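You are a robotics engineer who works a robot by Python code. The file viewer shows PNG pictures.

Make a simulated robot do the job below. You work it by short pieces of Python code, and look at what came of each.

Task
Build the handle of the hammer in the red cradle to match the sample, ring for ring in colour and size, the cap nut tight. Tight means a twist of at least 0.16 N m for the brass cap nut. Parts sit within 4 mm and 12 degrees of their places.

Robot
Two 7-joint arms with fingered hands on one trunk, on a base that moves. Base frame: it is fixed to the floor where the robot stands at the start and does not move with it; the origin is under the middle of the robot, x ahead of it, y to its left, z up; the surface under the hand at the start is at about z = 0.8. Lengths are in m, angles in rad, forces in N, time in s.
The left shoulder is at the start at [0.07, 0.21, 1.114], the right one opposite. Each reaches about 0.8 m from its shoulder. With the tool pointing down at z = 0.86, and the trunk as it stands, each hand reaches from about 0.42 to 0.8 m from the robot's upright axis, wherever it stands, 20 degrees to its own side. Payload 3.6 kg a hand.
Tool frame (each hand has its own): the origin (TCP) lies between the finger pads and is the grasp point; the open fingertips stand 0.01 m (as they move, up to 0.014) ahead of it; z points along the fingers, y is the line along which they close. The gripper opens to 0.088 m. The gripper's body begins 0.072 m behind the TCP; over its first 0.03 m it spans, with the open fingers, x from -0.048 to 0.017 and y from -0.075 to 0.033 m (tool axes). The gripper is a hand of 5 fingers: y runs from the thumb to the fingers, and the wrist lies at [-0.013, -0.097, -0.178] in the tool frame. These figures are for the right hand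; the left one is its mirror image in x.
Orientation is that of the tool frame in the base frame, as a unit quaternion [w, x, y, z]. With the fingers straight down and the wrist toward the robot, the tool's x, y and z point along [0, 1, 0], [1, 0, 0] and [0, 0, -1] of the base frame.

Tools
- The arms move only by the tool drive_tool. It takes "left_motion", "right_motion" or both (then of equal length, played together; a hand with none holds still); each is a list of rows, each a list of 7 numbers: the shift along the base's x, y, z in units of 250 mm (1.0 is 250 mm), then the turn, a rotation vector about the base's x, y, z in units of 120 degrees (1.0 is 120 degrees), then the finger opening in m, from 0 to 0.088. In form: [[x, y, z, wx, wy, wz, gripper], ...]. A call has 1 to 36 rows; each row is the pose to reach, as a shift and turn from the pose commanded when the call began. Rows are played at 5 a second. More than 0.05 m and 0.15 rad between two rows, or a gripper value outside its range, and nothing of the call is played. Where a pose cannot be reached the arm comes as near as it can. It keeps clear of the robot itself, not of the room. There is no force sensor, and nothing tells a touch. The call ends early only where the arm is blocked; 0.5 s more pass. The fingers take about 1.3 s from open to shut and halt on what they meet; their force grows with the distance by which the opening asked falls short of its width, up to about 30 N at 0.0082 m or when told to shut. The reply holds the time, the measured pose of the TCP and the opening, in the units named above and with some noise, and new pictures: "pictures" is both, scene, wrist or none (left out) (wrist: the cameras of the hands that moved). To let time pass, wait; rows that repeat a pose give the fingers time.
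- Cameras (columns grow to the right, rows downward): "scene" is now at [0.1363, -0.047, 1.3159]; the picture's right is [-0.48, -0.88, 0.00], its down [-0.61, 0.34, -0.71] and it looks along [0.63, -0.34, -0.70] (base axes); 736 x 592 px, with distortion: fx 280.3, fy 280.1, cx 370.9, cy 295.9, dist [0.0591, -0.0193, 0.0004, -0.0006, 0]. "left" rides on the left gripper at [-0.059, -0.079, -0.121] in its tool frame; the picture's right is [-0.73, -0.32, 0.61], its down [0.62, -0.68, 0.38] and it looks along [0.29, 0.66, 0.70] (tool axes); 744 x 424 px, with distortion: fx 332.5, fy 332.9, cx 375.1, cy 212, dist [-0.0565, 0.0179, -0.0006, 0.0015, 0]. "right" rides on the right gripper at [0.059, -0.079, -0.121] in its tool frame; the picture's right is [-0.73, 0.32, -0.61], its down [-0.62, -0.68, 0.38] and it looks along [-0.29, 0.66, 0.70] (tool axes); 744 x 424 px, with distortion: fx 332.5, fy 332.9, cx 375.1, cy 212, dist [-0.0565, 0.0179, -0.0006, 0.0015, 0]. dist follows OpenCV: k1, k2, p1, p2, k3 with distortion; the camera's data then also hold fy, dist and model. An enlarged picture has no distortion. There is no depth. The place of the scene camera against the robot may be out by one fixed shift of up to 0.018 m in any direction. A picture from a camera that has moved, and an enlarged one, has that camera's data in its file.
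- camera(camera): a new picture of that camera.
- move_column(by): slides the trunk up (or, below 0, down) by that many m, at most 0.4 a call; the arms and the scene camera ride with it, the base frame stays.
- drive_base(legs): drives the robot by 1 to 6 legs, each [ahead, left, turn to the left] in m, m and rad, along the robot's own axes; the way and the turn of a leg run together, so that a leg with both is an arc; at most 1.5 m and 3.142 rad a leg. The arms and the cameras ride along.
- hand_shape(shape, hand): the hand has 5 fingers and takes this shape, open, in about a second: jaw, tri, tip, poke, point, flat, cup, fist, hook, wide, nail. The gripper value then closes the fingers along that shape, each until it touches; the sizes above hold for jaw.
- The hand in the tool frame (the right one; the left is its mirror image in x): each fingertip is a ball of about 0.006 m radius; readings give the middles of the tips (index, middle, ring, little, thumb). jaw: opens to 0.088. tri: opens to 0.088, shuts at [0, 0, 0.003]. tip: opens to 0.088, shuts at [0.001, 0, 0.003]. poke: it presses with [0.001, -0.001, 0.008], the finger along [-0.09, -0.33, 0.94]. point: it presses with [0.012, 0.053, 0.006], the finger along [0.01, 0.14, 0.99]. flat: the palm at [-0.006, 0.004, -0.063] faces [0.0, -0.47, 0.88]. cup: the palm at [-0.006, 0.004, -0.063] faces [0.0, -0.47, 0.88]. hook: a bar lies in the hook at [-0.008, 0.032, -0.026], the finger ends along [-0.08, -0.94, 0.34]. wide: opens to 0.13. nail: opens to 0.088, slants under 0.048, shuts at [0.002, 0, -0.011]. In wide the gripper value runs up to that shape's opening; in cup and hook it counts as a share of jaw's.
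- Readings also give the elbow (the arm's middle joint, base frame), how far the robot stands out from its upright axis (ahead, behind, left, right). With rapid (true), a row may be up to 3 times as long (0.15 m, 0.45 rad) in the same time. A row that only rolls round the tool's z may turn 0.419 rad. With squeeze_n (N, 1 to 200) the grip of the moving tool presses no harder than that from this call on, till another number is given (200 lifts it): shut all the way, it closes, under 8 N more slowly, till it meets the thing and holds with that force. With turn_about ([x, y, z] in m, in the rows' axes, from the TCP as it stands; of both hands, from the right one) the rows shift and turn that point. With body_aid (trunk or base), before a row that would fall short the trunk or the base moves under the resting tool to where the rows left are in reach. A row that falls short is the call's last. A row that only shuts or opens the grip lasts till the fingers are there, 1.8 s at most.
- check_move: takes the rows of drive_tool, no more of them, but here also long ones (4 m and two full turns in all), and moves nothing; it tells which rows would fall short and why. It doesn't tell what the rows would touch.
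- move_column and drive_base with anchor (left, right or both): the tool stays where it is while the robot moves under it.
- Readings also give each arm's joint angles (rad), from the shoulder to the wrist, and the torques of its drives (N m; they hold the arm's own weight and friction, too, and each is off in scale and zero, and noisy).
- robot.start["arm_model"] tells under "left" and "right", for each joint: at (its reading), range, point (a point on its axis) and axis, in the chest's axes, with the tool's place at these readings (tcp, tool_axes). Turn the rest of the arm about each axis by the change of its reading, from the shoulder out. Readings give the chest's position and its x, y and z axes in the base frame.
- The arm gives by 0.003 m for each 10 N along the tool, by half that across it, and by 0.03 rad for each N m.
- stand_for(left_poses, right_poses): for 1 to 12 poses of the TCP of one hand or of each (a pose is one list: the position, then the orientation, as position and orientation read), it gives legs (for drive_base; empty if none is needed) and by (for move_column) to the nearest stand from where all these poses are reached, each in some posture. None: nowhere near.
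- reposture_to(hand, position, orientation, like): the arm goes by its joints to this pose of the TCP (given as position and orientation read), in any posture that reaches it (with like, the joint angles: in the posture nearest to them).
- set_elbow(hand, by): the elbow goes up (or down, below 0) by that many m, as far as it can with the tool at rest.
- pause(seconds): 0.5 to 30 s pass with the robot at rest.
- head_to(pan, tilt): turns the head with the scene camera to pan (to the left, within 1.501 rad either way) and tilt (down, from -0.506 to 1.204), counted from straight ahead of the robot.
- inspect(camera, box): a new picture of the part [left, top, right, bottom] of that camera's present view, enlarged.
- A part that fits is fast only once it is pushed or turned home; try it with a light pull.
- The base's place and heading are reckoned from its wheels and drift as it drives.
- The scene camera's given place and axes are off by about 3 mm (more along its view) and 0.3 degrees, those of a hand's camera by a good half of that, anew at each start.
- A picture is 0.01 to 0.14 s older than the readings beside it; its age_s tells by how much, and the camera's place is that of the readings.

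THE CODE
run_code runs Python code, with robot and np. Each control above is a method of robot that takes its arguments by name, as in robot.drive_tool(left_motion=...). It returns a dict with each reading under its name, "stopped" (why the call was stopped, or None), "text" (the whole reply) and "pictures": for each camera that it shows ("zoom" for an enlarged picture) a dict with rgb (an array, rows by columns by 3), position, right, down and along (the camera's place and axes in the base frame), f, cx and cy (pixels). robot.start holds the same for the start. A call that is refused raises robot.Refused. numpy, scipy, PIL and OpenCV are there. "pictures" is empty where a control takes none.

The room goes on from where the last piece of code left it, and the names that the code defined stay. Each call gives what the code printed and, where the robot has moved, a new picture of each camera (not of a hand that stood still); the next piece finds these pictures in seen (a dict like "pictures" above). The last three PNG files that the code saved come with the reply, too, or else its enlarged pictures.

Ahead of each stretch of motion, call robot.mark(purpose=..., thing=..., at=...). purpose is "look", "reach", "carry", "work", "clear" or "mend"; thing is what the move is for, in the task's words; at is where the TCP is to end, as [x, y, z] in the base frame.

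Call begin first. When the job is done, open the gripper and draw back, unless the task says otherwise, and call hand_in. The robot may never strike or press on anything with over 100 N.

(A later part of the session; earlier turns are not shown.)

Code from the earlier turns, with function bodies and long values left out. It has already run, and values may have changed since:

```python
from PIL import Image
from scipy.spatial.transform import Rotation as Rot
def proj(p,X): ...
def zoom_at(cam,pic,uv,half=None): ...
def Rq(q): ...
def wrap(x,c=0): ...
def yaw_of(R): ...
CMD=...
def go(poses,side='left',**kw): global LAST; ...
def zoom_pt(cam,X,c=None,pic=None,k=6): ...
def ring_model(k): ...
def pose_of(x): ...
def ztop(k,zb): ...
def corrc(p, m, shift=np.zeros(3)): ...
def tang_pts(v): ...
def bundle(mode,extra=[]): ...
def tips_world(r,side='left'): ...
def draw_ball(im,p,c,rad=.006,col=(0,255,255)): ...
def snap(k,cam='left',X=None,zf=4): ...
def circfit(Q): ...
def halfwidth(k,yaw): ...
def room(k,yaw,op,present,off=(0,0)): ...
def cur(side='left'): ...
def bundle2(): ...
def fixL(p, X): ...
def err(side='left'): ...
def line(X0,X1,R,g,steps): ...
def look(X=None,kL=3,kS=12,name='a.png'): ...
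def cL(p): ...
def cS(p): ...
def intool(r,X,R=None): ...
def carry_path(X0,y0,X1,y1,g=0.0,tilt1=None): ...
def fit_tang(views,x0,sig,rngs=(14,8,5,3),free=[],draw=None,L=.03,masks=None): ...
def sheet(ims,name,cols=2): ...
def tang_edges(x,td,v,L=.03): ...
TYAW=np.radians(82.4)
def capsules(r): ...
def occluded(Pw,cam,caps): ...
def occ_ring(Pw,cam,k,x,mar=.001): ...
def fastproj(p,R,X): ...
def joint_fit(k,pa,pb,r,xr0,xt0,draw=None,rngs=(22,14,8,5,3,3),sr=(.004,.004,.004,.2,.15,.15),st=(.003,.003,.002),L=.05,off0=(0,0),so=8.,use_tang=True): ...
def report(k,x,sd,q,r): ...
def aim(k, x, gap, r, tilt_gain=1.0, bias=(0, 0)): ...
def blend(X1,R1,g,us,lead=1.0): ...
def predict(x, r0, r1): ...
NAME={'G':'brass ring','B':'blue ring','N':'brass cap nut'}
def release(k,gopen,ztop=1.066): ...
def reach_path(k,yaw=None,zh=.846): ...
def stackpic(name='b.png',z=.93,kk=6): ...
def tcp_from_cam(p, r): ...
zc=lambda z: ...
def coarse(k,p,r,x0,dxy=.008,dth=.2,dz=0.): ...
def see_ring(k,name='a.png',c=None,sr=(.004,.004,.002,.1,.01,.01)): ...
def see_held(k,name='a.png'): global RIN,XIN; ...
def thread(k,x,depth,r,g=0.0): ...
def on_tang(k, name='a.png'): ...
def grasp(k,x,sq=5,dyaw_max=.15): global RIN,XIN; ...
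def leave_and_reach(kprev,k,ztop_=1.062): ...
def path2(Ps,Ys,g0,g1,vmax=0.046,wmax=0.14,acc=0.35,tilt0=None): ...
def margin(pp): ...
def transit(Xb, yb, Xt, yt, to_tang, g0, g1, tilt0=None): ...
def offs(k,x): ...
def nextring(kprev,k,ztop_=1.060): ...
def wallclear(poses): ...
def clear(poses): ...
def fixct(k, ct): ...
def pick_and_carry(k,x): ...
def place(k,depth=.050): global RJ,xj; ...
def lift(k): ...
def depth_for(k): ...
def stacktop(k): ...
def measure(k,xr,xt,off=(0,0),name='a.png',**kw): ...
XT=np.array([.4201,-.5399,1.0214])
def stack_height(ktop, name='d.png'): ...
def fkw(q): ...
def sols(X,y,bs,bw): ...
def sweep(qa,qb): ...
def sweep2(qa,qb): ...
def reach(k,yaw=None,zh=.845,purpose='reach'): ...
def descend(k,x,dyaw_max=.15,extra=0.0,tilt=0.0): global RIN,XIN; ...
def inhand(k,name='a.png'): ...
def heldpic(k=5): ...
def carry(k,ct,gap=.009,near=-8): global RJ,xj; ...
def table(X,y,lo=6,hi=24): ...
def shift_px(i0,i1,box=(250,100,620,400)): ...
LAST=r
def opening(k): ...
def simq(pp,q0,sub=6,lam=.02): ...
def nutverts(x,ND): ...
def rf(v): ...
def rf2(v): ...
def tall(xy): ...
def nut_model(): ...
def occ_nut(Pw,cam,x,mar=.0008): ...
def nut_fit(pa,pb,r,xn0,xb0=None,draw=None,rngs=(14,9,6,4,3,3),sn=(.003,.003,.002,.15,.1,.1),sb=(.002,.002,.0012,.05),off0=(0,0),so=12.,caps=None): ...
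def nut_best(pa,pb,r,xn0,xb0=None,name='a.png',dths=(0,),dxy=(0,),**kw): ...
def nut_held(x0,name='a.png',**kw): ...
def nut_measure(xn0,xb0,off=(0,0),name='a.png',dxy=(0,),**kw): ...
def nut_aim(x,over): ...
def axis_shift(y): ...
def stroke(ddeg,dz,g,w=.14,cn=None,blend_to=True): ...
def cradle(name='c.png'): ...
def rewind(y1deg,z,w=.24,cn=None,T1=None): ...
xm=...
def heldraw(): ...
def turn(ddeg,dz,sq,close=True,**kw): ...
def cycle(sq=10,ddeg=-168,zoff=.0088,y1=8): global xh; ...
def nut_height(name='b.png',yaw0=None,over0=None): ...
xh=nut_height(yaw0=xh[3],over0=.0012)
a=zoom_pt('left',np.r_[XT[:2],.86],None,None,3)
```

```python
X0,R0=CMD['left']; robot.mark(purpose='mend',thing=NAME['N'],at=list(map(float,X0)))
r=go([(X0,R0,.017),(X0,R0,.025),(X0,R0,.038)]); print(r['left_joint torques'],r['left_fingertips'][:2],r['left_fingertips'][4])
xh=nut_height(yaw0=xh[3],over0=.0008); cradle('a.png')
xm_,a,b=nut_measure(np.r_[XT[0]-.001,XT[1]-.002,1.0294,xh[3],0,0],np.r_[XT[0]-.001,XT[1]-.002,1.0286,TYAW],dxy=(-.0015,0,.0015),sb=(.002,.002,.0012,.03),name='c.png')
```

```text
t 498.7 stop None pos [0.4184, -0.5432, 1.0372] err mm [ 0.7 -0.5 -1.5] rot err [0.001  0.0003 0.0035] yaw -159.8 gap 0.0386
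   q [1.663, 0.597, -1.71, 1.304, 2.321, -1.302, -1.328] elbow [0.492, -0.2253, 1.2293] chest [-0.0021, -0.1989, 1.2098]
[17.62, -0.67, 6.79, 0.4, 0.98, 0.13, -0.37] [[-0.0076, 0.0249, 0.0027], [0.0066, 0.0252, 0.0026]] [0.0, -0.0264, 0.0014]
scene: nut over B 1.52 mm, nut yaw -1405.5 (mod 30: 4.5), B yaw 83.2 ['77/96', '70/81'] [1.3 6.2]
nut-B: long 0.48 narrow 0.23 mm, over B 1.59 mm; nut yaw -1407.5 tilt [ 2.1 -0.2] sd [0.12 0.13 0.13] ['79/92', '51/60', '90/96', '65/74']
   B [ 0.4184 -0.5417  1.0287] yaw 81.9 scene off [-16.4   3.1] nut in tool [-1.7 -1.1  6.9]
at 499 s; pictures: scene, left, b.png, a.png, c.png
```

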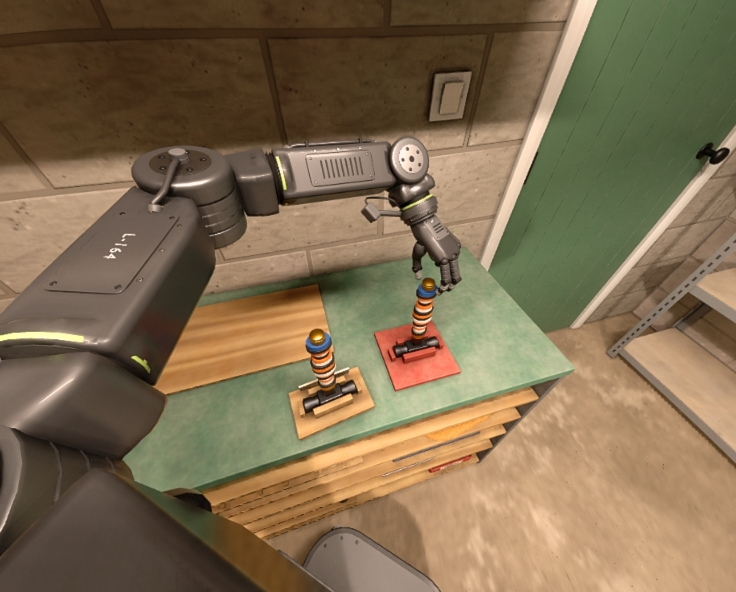

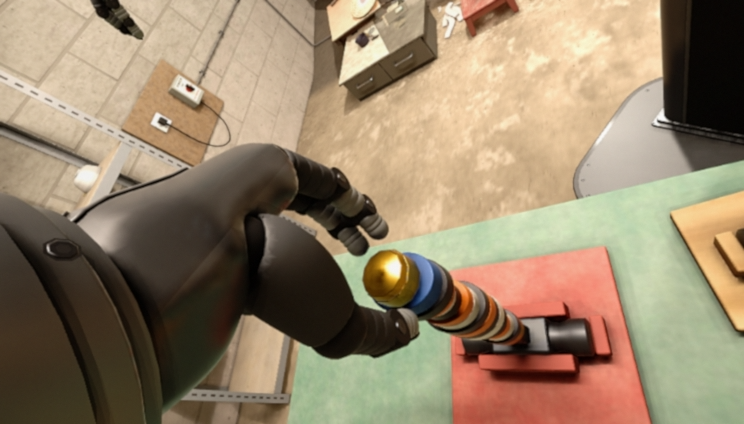

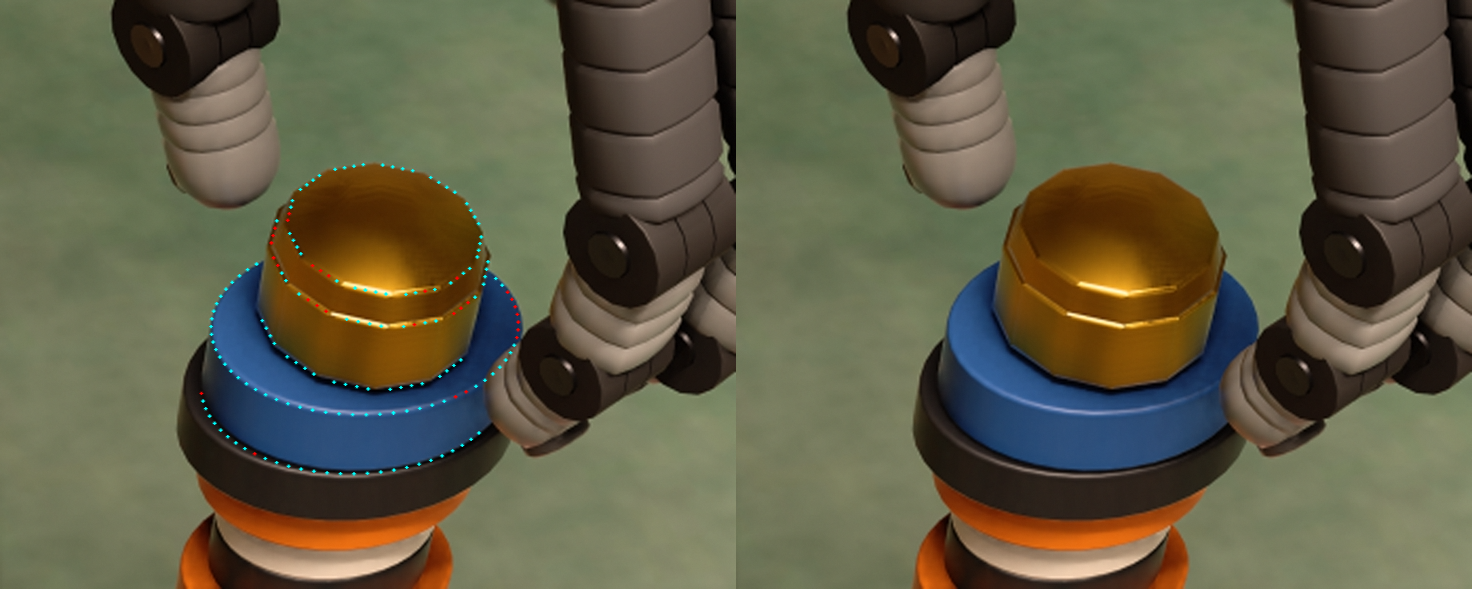

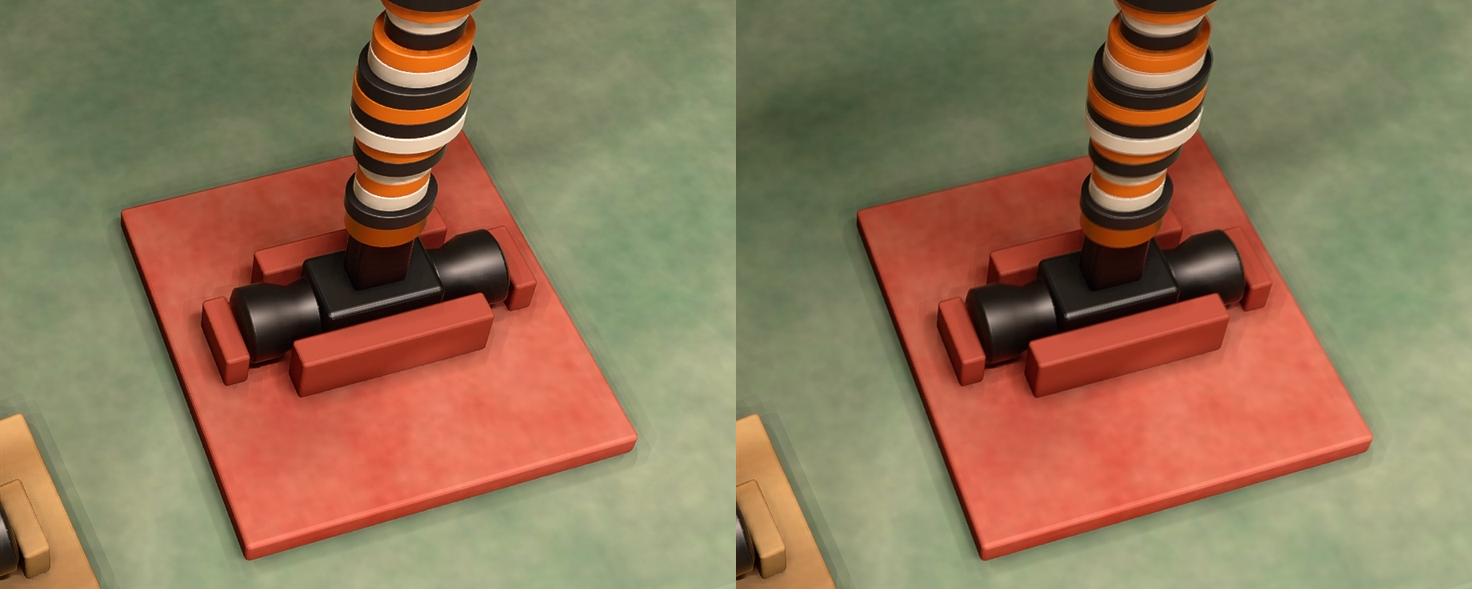

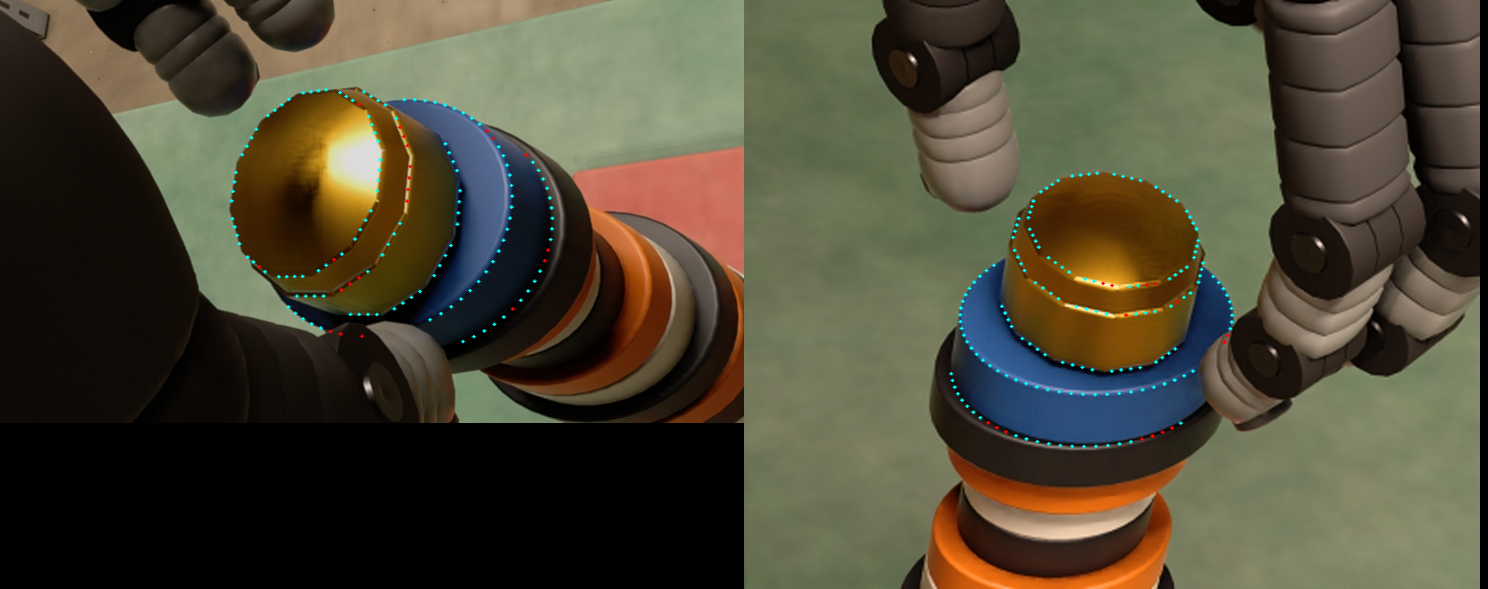

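```python
robot.mark(purpose='work',thing=NAME['N'],at=[*map(float,XT[:2]),1.0388])
pp=rewind(-41.5,1.0388); r=go(pp,rapid=True)
xh=nut_height('b.png',yaw0=xh[3],over0=.001)
xm_,a,b=nut_measure(np.r_[XT[:2],1.0296,xh[3],0,0],np.r_[XT[:2],1.0286,TYAW],dxy=(-.0015,0,.0015),sb=(.002,.002,.0012,.03),name='c.png')
pic=robot.camera(camera='left')['pictures']['left']; print('camera in tool',(Rq(r['left_orientation']).T@(xm_[:3]-tcp_from_cam(pic,r))*1e3).round(1))
rr=robot.camera(camera='left'); print([k for k in rr.keys()])
for i in range(4): print(robot.camera(camera='left').get('left_joint torques'))
print(r['left_joint torques'])
```

```text
t 501.8 stop None pos [0.4195, -0.5421, 1.0392] err mm [-1.2 -0.9  0.4] rot err [-0.0007  0.     -0.0015] yaw -41.6 gap 0.0372
   q [2.023, 0.567, -2.094, 1.976, 1.101, -1.176, 1.696] elbow [0.472, -0.2129, 1.3152] chest [-0.0034, -0.1986, 1.2092]
scene: nut over B 0.30 mm, nut yaw -1415.2 (mod 30: 24.8), B yaw 82.2 ['0/0', '30/39'] [4.8 4.1]
nut-B: long 0.31 narrow 0.32 mm, over B 1.63 mm; nut yaw -1409.0 tilt [-1.  -0.3] sd [0.69 0.28 0.95] ['77/87', '47/50', '0/0', '29/43']
   B [ 0.4201 -0.5412  1.0288] yaw 82.2 scene off [-4.   7.2] nut in tool [ 1.5 -0.4  8.8]
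camera in tool [-0.  -1.5  9.5]
['stopped', 'text', 'taken', 'pictures']
None
None
None
None
[15.73, -1.31, 6.67, -0.97, 0.1, -0.1, -0.41]
at 502 s; pictures: scene, left, b.png, c.png
```

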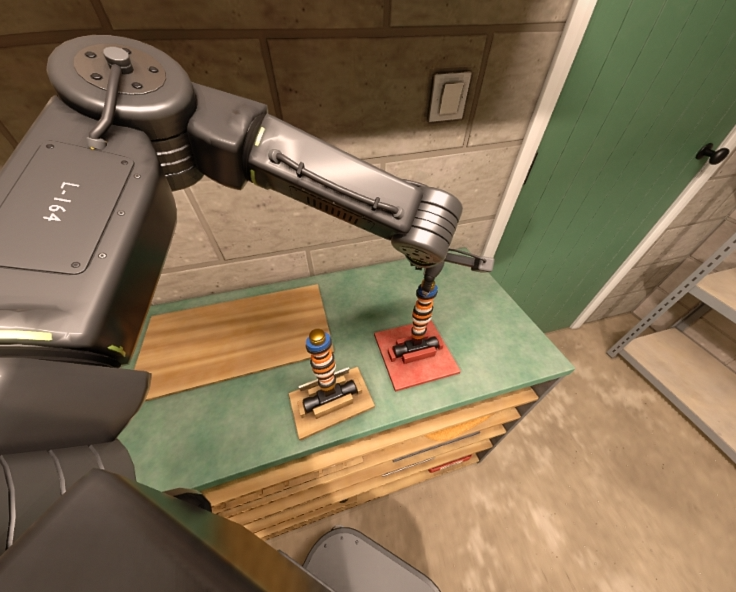

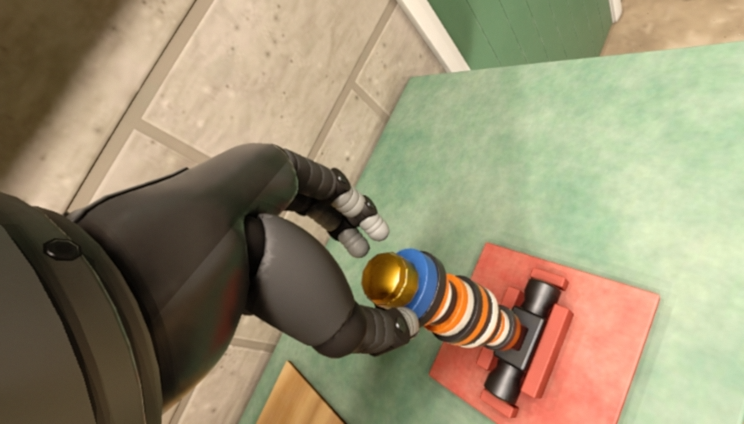

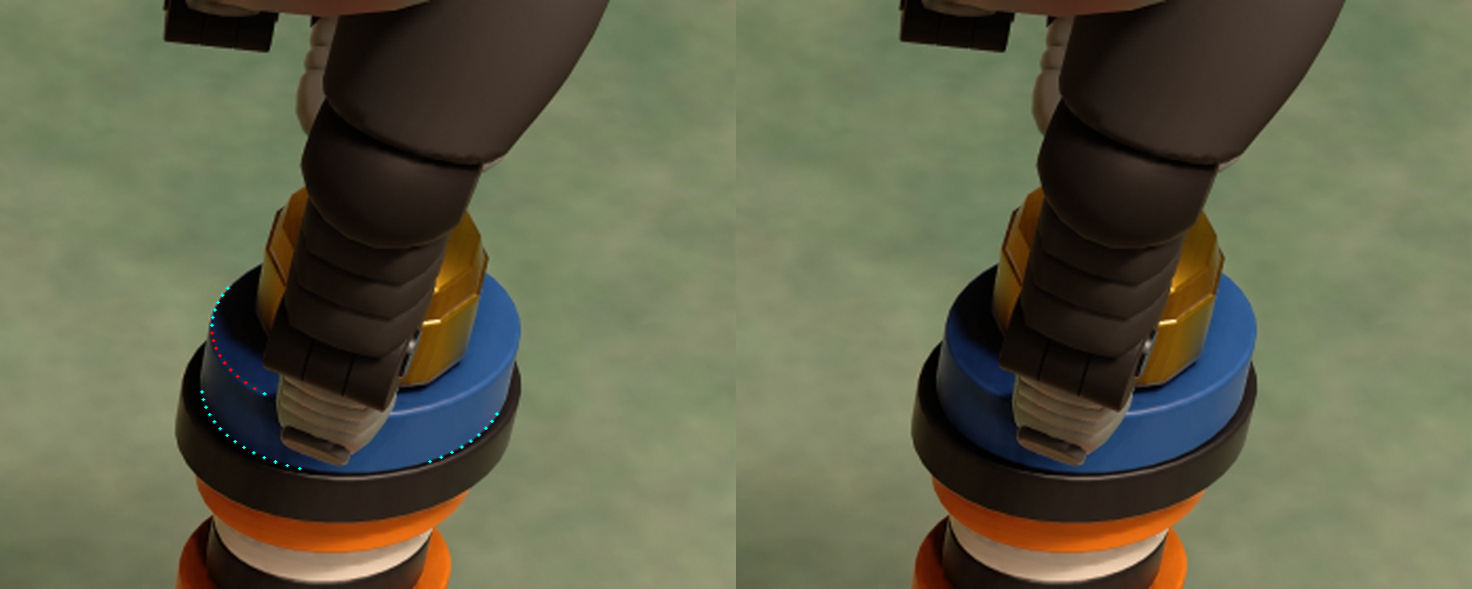

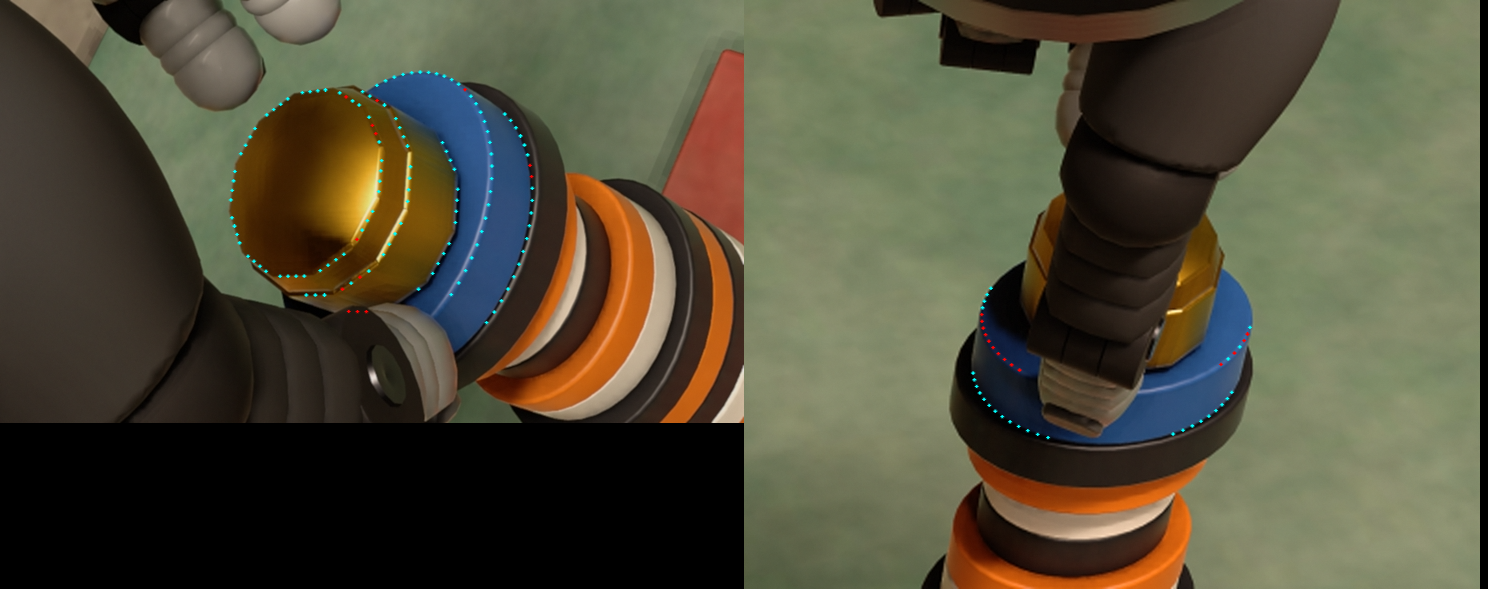

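```python
def state(tag,name=None,th0=None):
    r=LAST; X=np.array(r['left_position']); R=Rq(r['left_orientation']); c=X+R@[0,-.0013,.009]
    a=zoom_pt('left',c+[0,0,.005],None,None,4); y=wrap(yaw_of(R),-1.4)
    x,sd,q,cs=nut_best(cL(a),None,r,np.r_[c,y+np.radians(15),0,0],name='e.png',dxy=(-.002,0,.002),dths=(-.17,0,.17),sn=(.003,.003,.001,.15,.02,.02),rngs=(12,8,5,3,3))
    pic=robot.camera(camera='left')['pictures']['left']; ct=R.T@(x[:3]-tcp_from_cam(pic,r))
    print(tag,'hand yaw %.1f, nut-hand %.1f (mod 30), nut yaw %.1f, in tool'%(np.degrees(y),np.degrees(x[3]-y)%30,np.degrees(x[3])%30),(ct*1e3).round(1),q[0],'tau',r['left_joint torques'])
    print('     tips',r['left_fingertips'][:2],r['left_fingertips'][4]); return heldraw()
X0,R0=CMD['left']; s0=state('open')
r=go([(X0,R0,0.0)],squeeze_n=25); s1=state('shut')
r=go(stroke(-15,0,0,w=.07,blend_to=False)); s2=state('15')
Image.fromarray(np.vstack([np.hstack([s0,s1]),np.hstack([s2,s2*0])])).save('a.png'); cradle('b.png');
```

```text
open hand yaw -41.6, nut-hand 15.1 (mod 30), nut yaw 3.6, in tool [ 0.  -1.7  9.4] 77/88 tau [15.73, -1.31, 6.67, -0.97, 0.1, -0.1, -0.41]
     tips [[-0.0076, 0.0241, 0.003], [0.008, 0.0246, 0.0031]] [-0.0002, -0.0245, 0.0019]
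t 503.2 stop None pos [0.4195, -0.5423, 1.039] err mm [-1.2 -1.1  0.2] rot err [-0.0015  0.0018 -0.0034] yaw -41.7 gap 0.0196
   q [2.023, 0.567, -2.094, 1.976, 1.101, -1.175, 1.695] elbow [0.472, -0.2129, 1.3152] chest [-0.0033, -0.1989, 1.2092]
shut hand yaw -41.7, nut-hand 16.0 (mod 30), nut yaw 4.3, in tool [ 0.6 -1.8  9.3] 56/64 tau [15.02, -1.01, 6.51, -0.64, -0.04, -0.03, -0.31]
     tips [[-0.0075, 0.0132, 0.003], [0.0081, 0.0121, 0.0036]] [0.0004, -0.0188, 0.0025]
t 505.4 stop None pos [0.4196, -0.542, 1.0389] err mm [-0.7 -0.2  0.1] rot err [ 0.0035 -0.0023  0.0058] yaw -56.2 gap 0.0132
   q [2.032, 0.641, -2.114, 1.991, 1.091, -0.997, 1.443] elbow [0.4851, -0.1909, 1.3173] chest [-0.003, -0.1985, 1.2093]
15 hand yaw -56.2, nut-hand 29.9 (mod 30), nut yaw 3.7, in tool [-1.3 -1.7  9.3] 44/47 tau [14.95, -2.09, 7.57, -0.98, 0.03, 0.48, -0.34]
     tips [[-0.0084, 0.0116, 0.0031], [0.007, 0.012, 0.0035]] [-0.004, -0.0168, 0.0021]
at 505 s; pictures: scene, left, e.png, a.png, b.png
```

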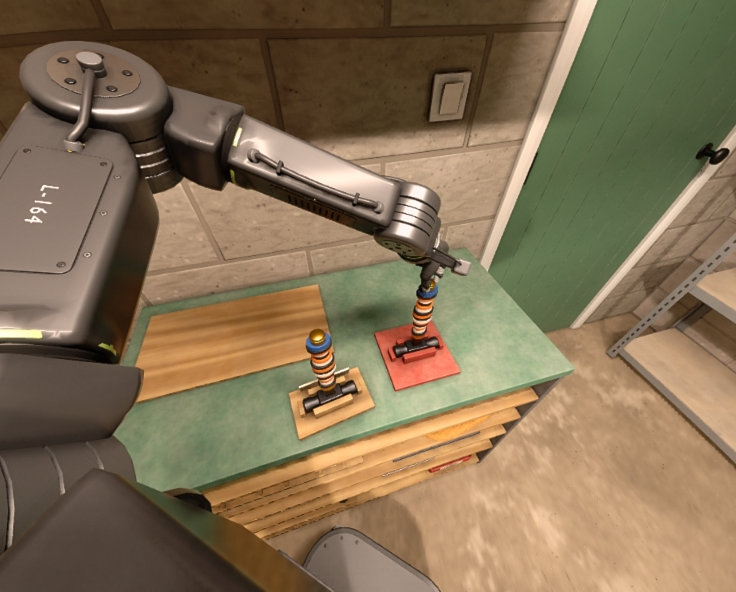

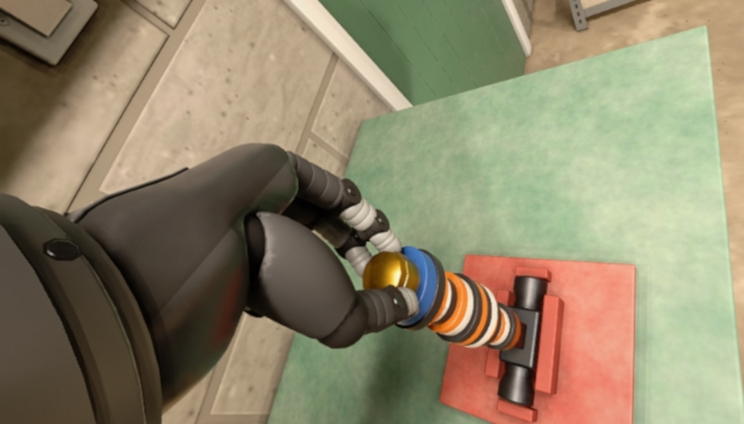

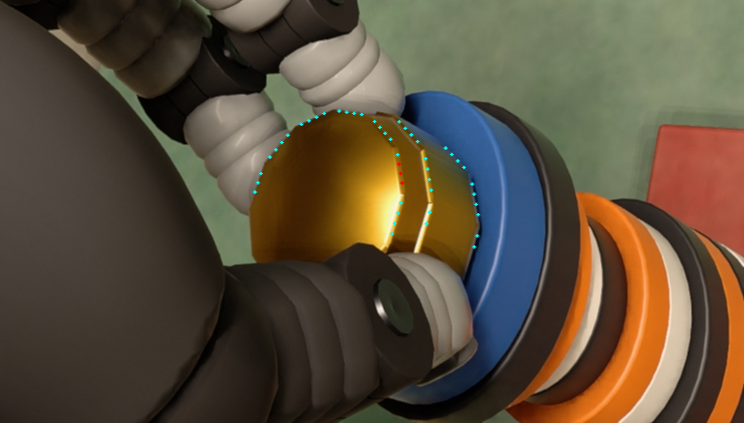

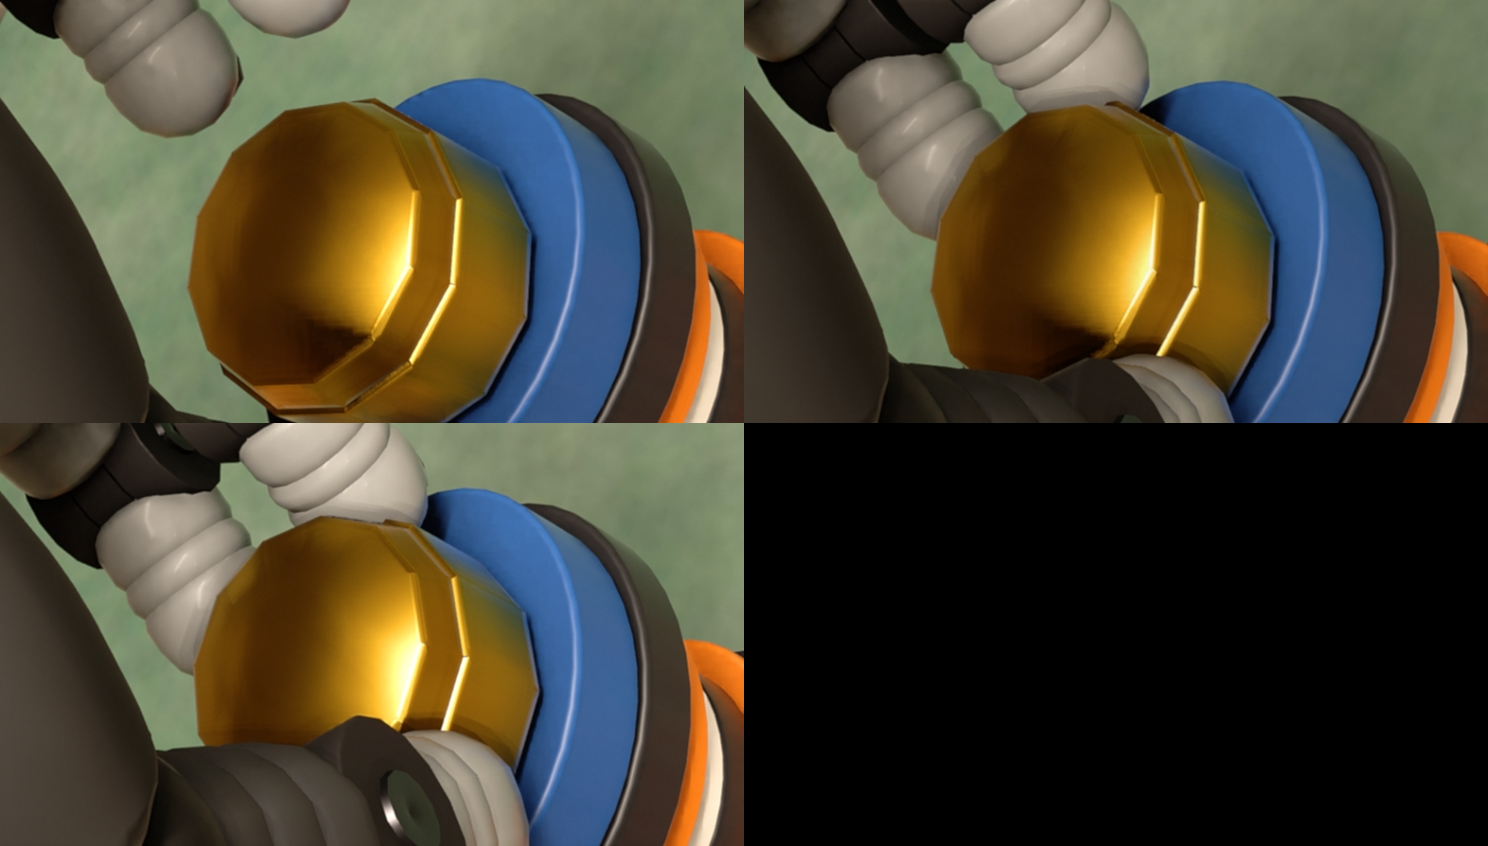

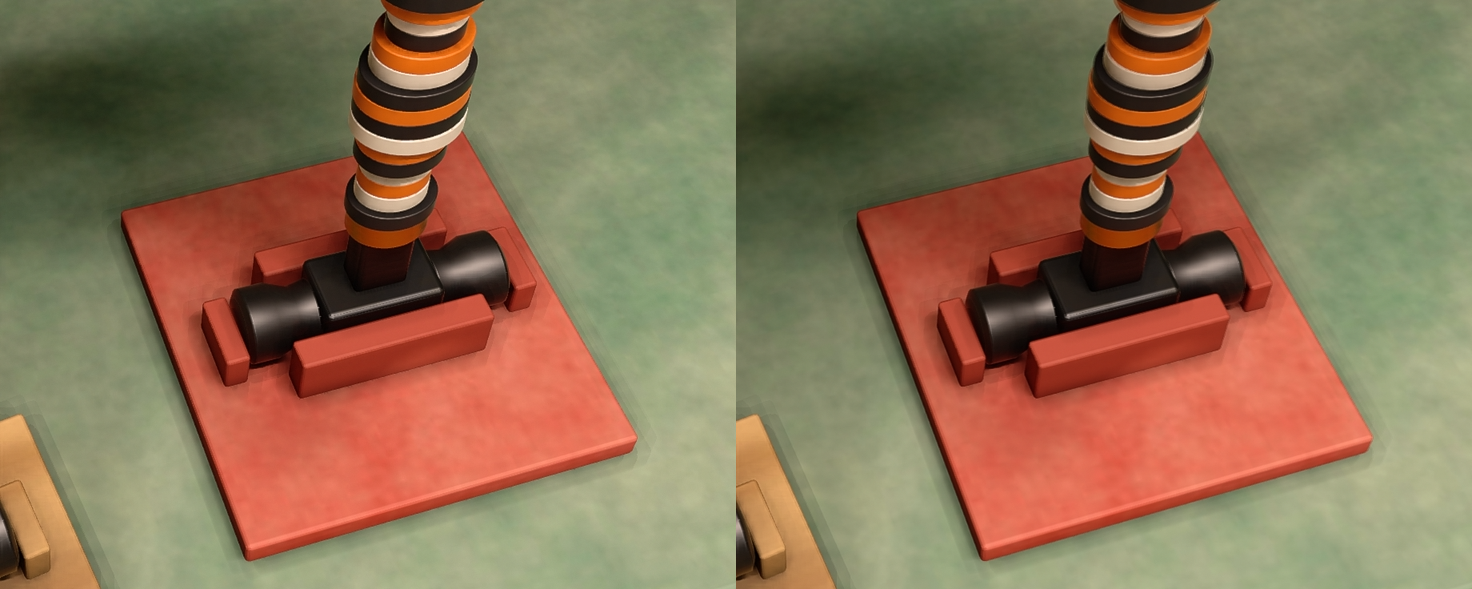

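```python
def taus(n=8):
    global LAST
    T=[];Q=[]
    for i in range(n):
        r=robot.pause(seconds=.5); LAST=r; T.append(r['left_joint torques']); Q.append(r['left_joint angles'])
    T=np.array(T); print('tau',T.mean(0).round(3),'sd',T.std(0).round(3)); return T.mean(0),np.mean(Q,0)
def jacw(q,pt_tool=(0,-.0013,.0025)):
    Qs=np.vstack([q,q+1e-5*np.eye(7)]); Xs,Rs,_=fkw(Qs); Ps=Xs+Rs@np.array(pt_tool)
    return np.r_[((Ps[1:]-Ps[0])/1e-5).T,(Rot.from_matrix(Rs[1:]@Rs[0].T).as_rotvec()/1e-5).T],Rs[0]
tA,qA=taus(8); J,Rw=jacw(qA); print((np.r_[Rw.T@J[:3],Rw.T@J[3:]]).T.round(3))
s3=state('held'); Image.fromarray(np.hstack([s2,s3])).save('a.png')
```

```text
tau [16.717 -1.231  7.711 -1.366 -0.4    0.216 -0.483] sd [0.576 0.578 0.228 0.259 0.131 0.196 0.068]
[[ 0.018  0.185 -0.459 -0.995  0.102  0.001]
 [ 0.347  0.062 -0.045 -0.044 -0.416 -0.908]
 [-0.281  0.104 -0.35  -0.666 -0.666  0.337]
 [-0.208 -0.341  0.111  0.42   0.038  0.907]
 [-0.038 -0.146  0.075  0.834 -0.409 -0.37 ]
 [-0.2    0.015 -0.022 -0.124 -0.792  0.597]
 [-0.032  0.01  -0.008  0.    -0.602 -0.799]]
held hand yaw -55.9, nut-hand 26.3 (mod 30), nut yaw 0.4, in tool [ 1.5 -0.8  9.6] 54/59 tau [17.06, -0.58, 7.55, -1.42, -0.41, 0.14, -0.55]
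     tips [[-0.0085, 0.0109, 0.0033], [0.007, 0.0119, 0.0036]] [0.0014, -0.0173, 0.0018]
at 510 s; pictures: scene, e.png, a.png
```

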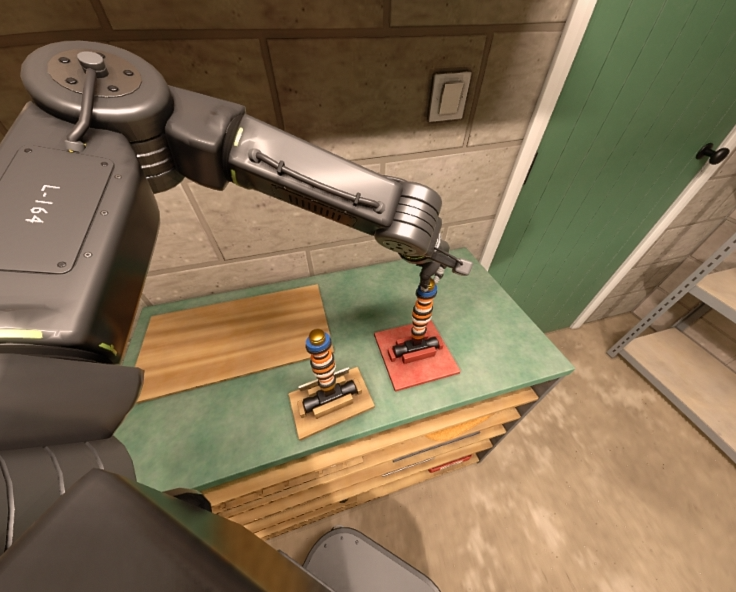

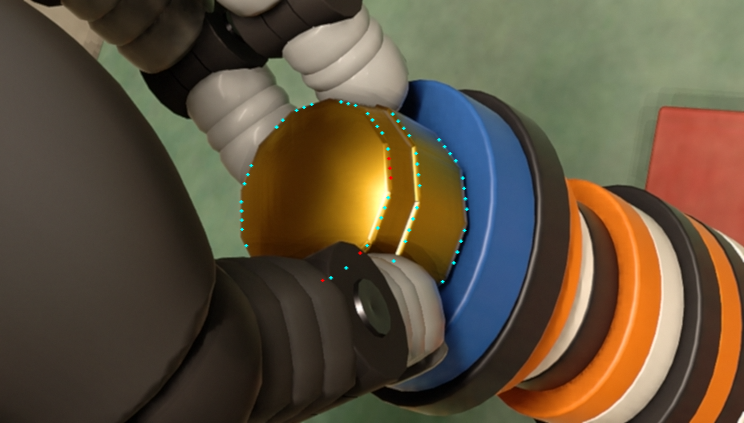

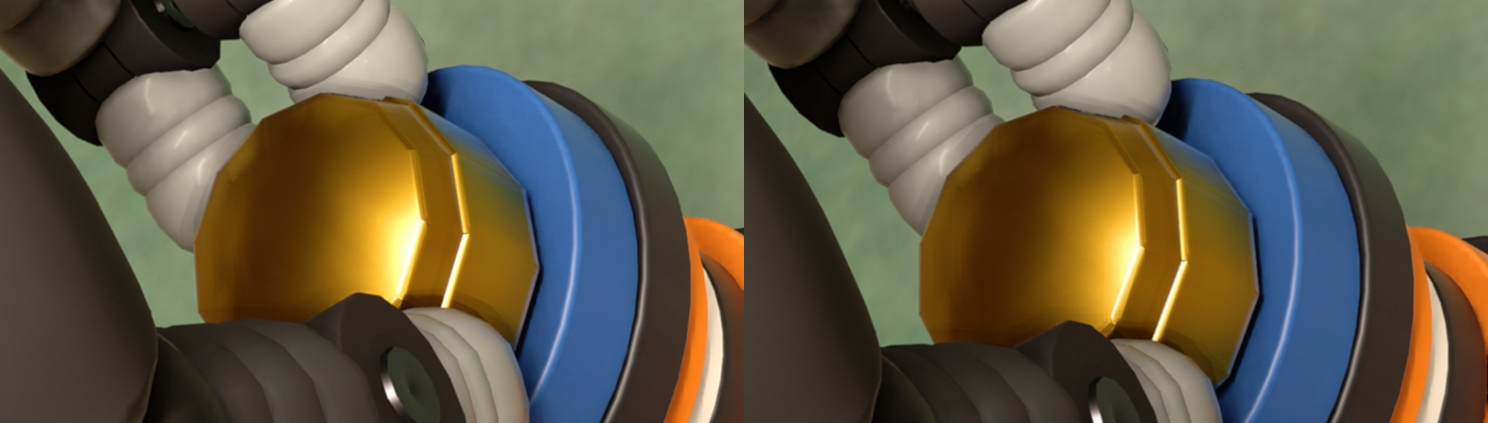

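```python
tA,qA=taus(8); s4=state('held2'); Image.fromarray(np.hstack([s3,s4])).save('a.png'); cradle('b.png');
```

```text
tau [16.96  -0.806  7.734 -1.34  -0.39   0.135 -0.51 ] sd [0.088 0.254 0.076 0.1   0.03  0.047 0.037]
held2 hand yaw -56.2, nut-hand 21.1 (mod 30), nut yaw 25.0, in tool [ 1.5 -1.4  9.9] 48/53 tau [17.15, -1.02, 7.8, -1.36, -0.39, 0.06, -0.46]
     tips [[-0.008, 0.0104, 0.0026], [0.007, 0.0119, 0.0036]] [0.0006, -0.0173, 0.002]
at 514 s; pictures: scene, e.png, a.png, b.png
```

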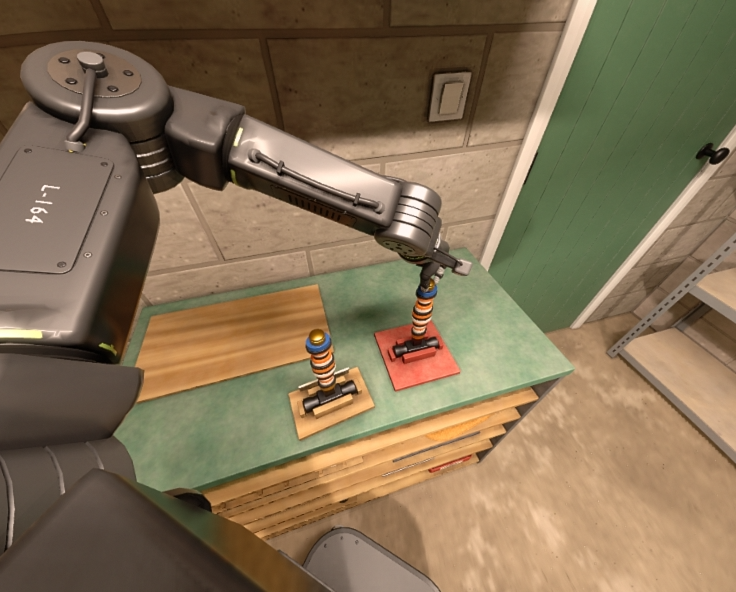

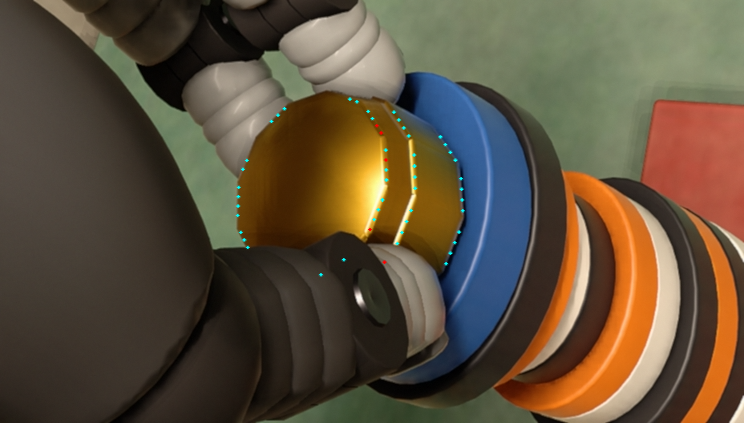

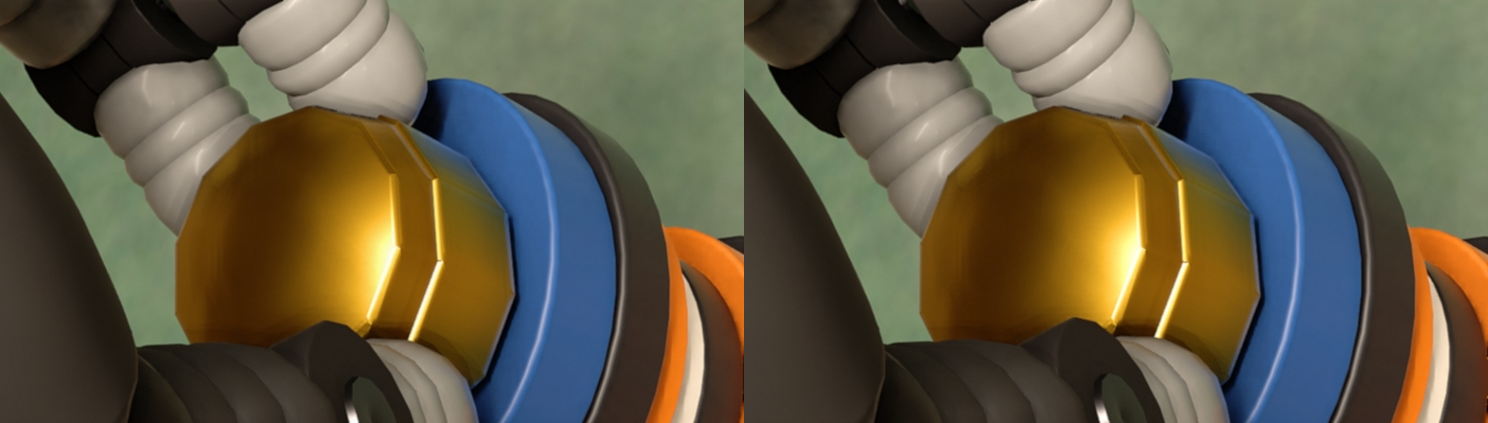

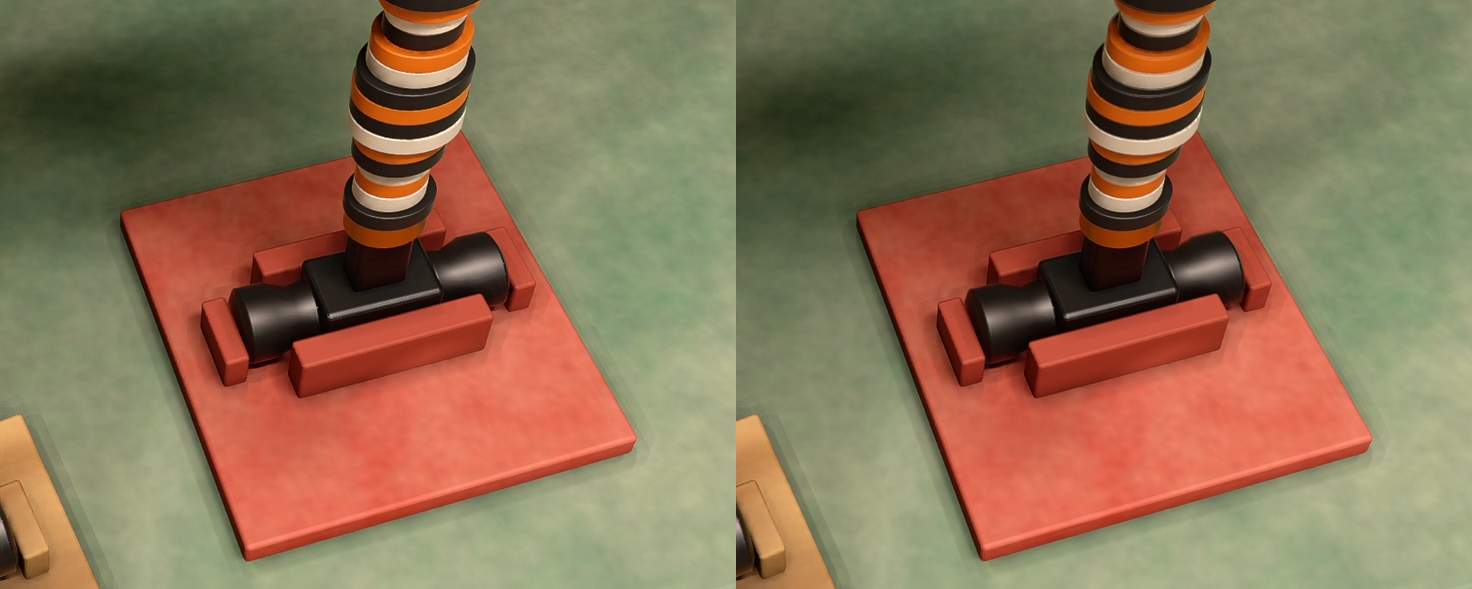

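```python
robot.mark(purpose='work',thing=NAME['N'],at=list(map(float,CMD['left'][0])))
r=go(stroke(-10,0,0,w=.05,blend_to=False)); s5=state('25')
r=robot.pause(seconds=2.0); LAST=r
tB,qB=taus(8); s6=state('held'); Image.fromarray(np.vstack([np.hstack([s4,s5]),np.hstack([s6,s6*0])])).save('a.png'); cradle('b.png');
```

```text
t 515.7 stop None pos [0.4198, -0.5412, 1.0376] err mm [-0.1  1.  -1.2] rot err [0.0032 0.0009 0.009 ] yaw -66.0 gap 0.0134
   q [2.025, 0.684, -2.11, 1.981, 1.133, -0.878, 1.234] elbow [0.4853, -0.1839, 1.3071] chest [-0.0032, -0.199, 1.2093]
25 hand yaw -66.0, nut-hand 4.3 (mod 30), nut yaw 28.3, in tool [ 1.2 -1.4 10.1] 46/49 tau [17.28, -1.23, 8.03, -1.67, -0.38, 0.2, -0.51]
     tips [[-0.0079, 0.0115, 0.0031], [0.008, 0.0107, 0.0027]] [-0.0028, -0.0176, 0.0022]
tau [17.02  -1.049  7.951 -1.456 -0.389  0.281 -0.615] sd [0.09  0.084 0.104 0.117 0.026 0.018 0.017]
held hand yaw -65.9, nut-hand 29.8 (mod 30), nut yaw 24.0, in tool [ 2.1 -0.8  9.6] 53/57 tau [16.81, -1.18, 8.05, -1.5, -0.4, 0.3, -0.61]
     tips [[-0.0079, 0.0115, 0.0031], [0.0079, 0.0122, 0.0035]] [0.0001, -0.0168, 0.0019]
at 522 s; pictures: scene, left, e.png, a.png, b.png
```

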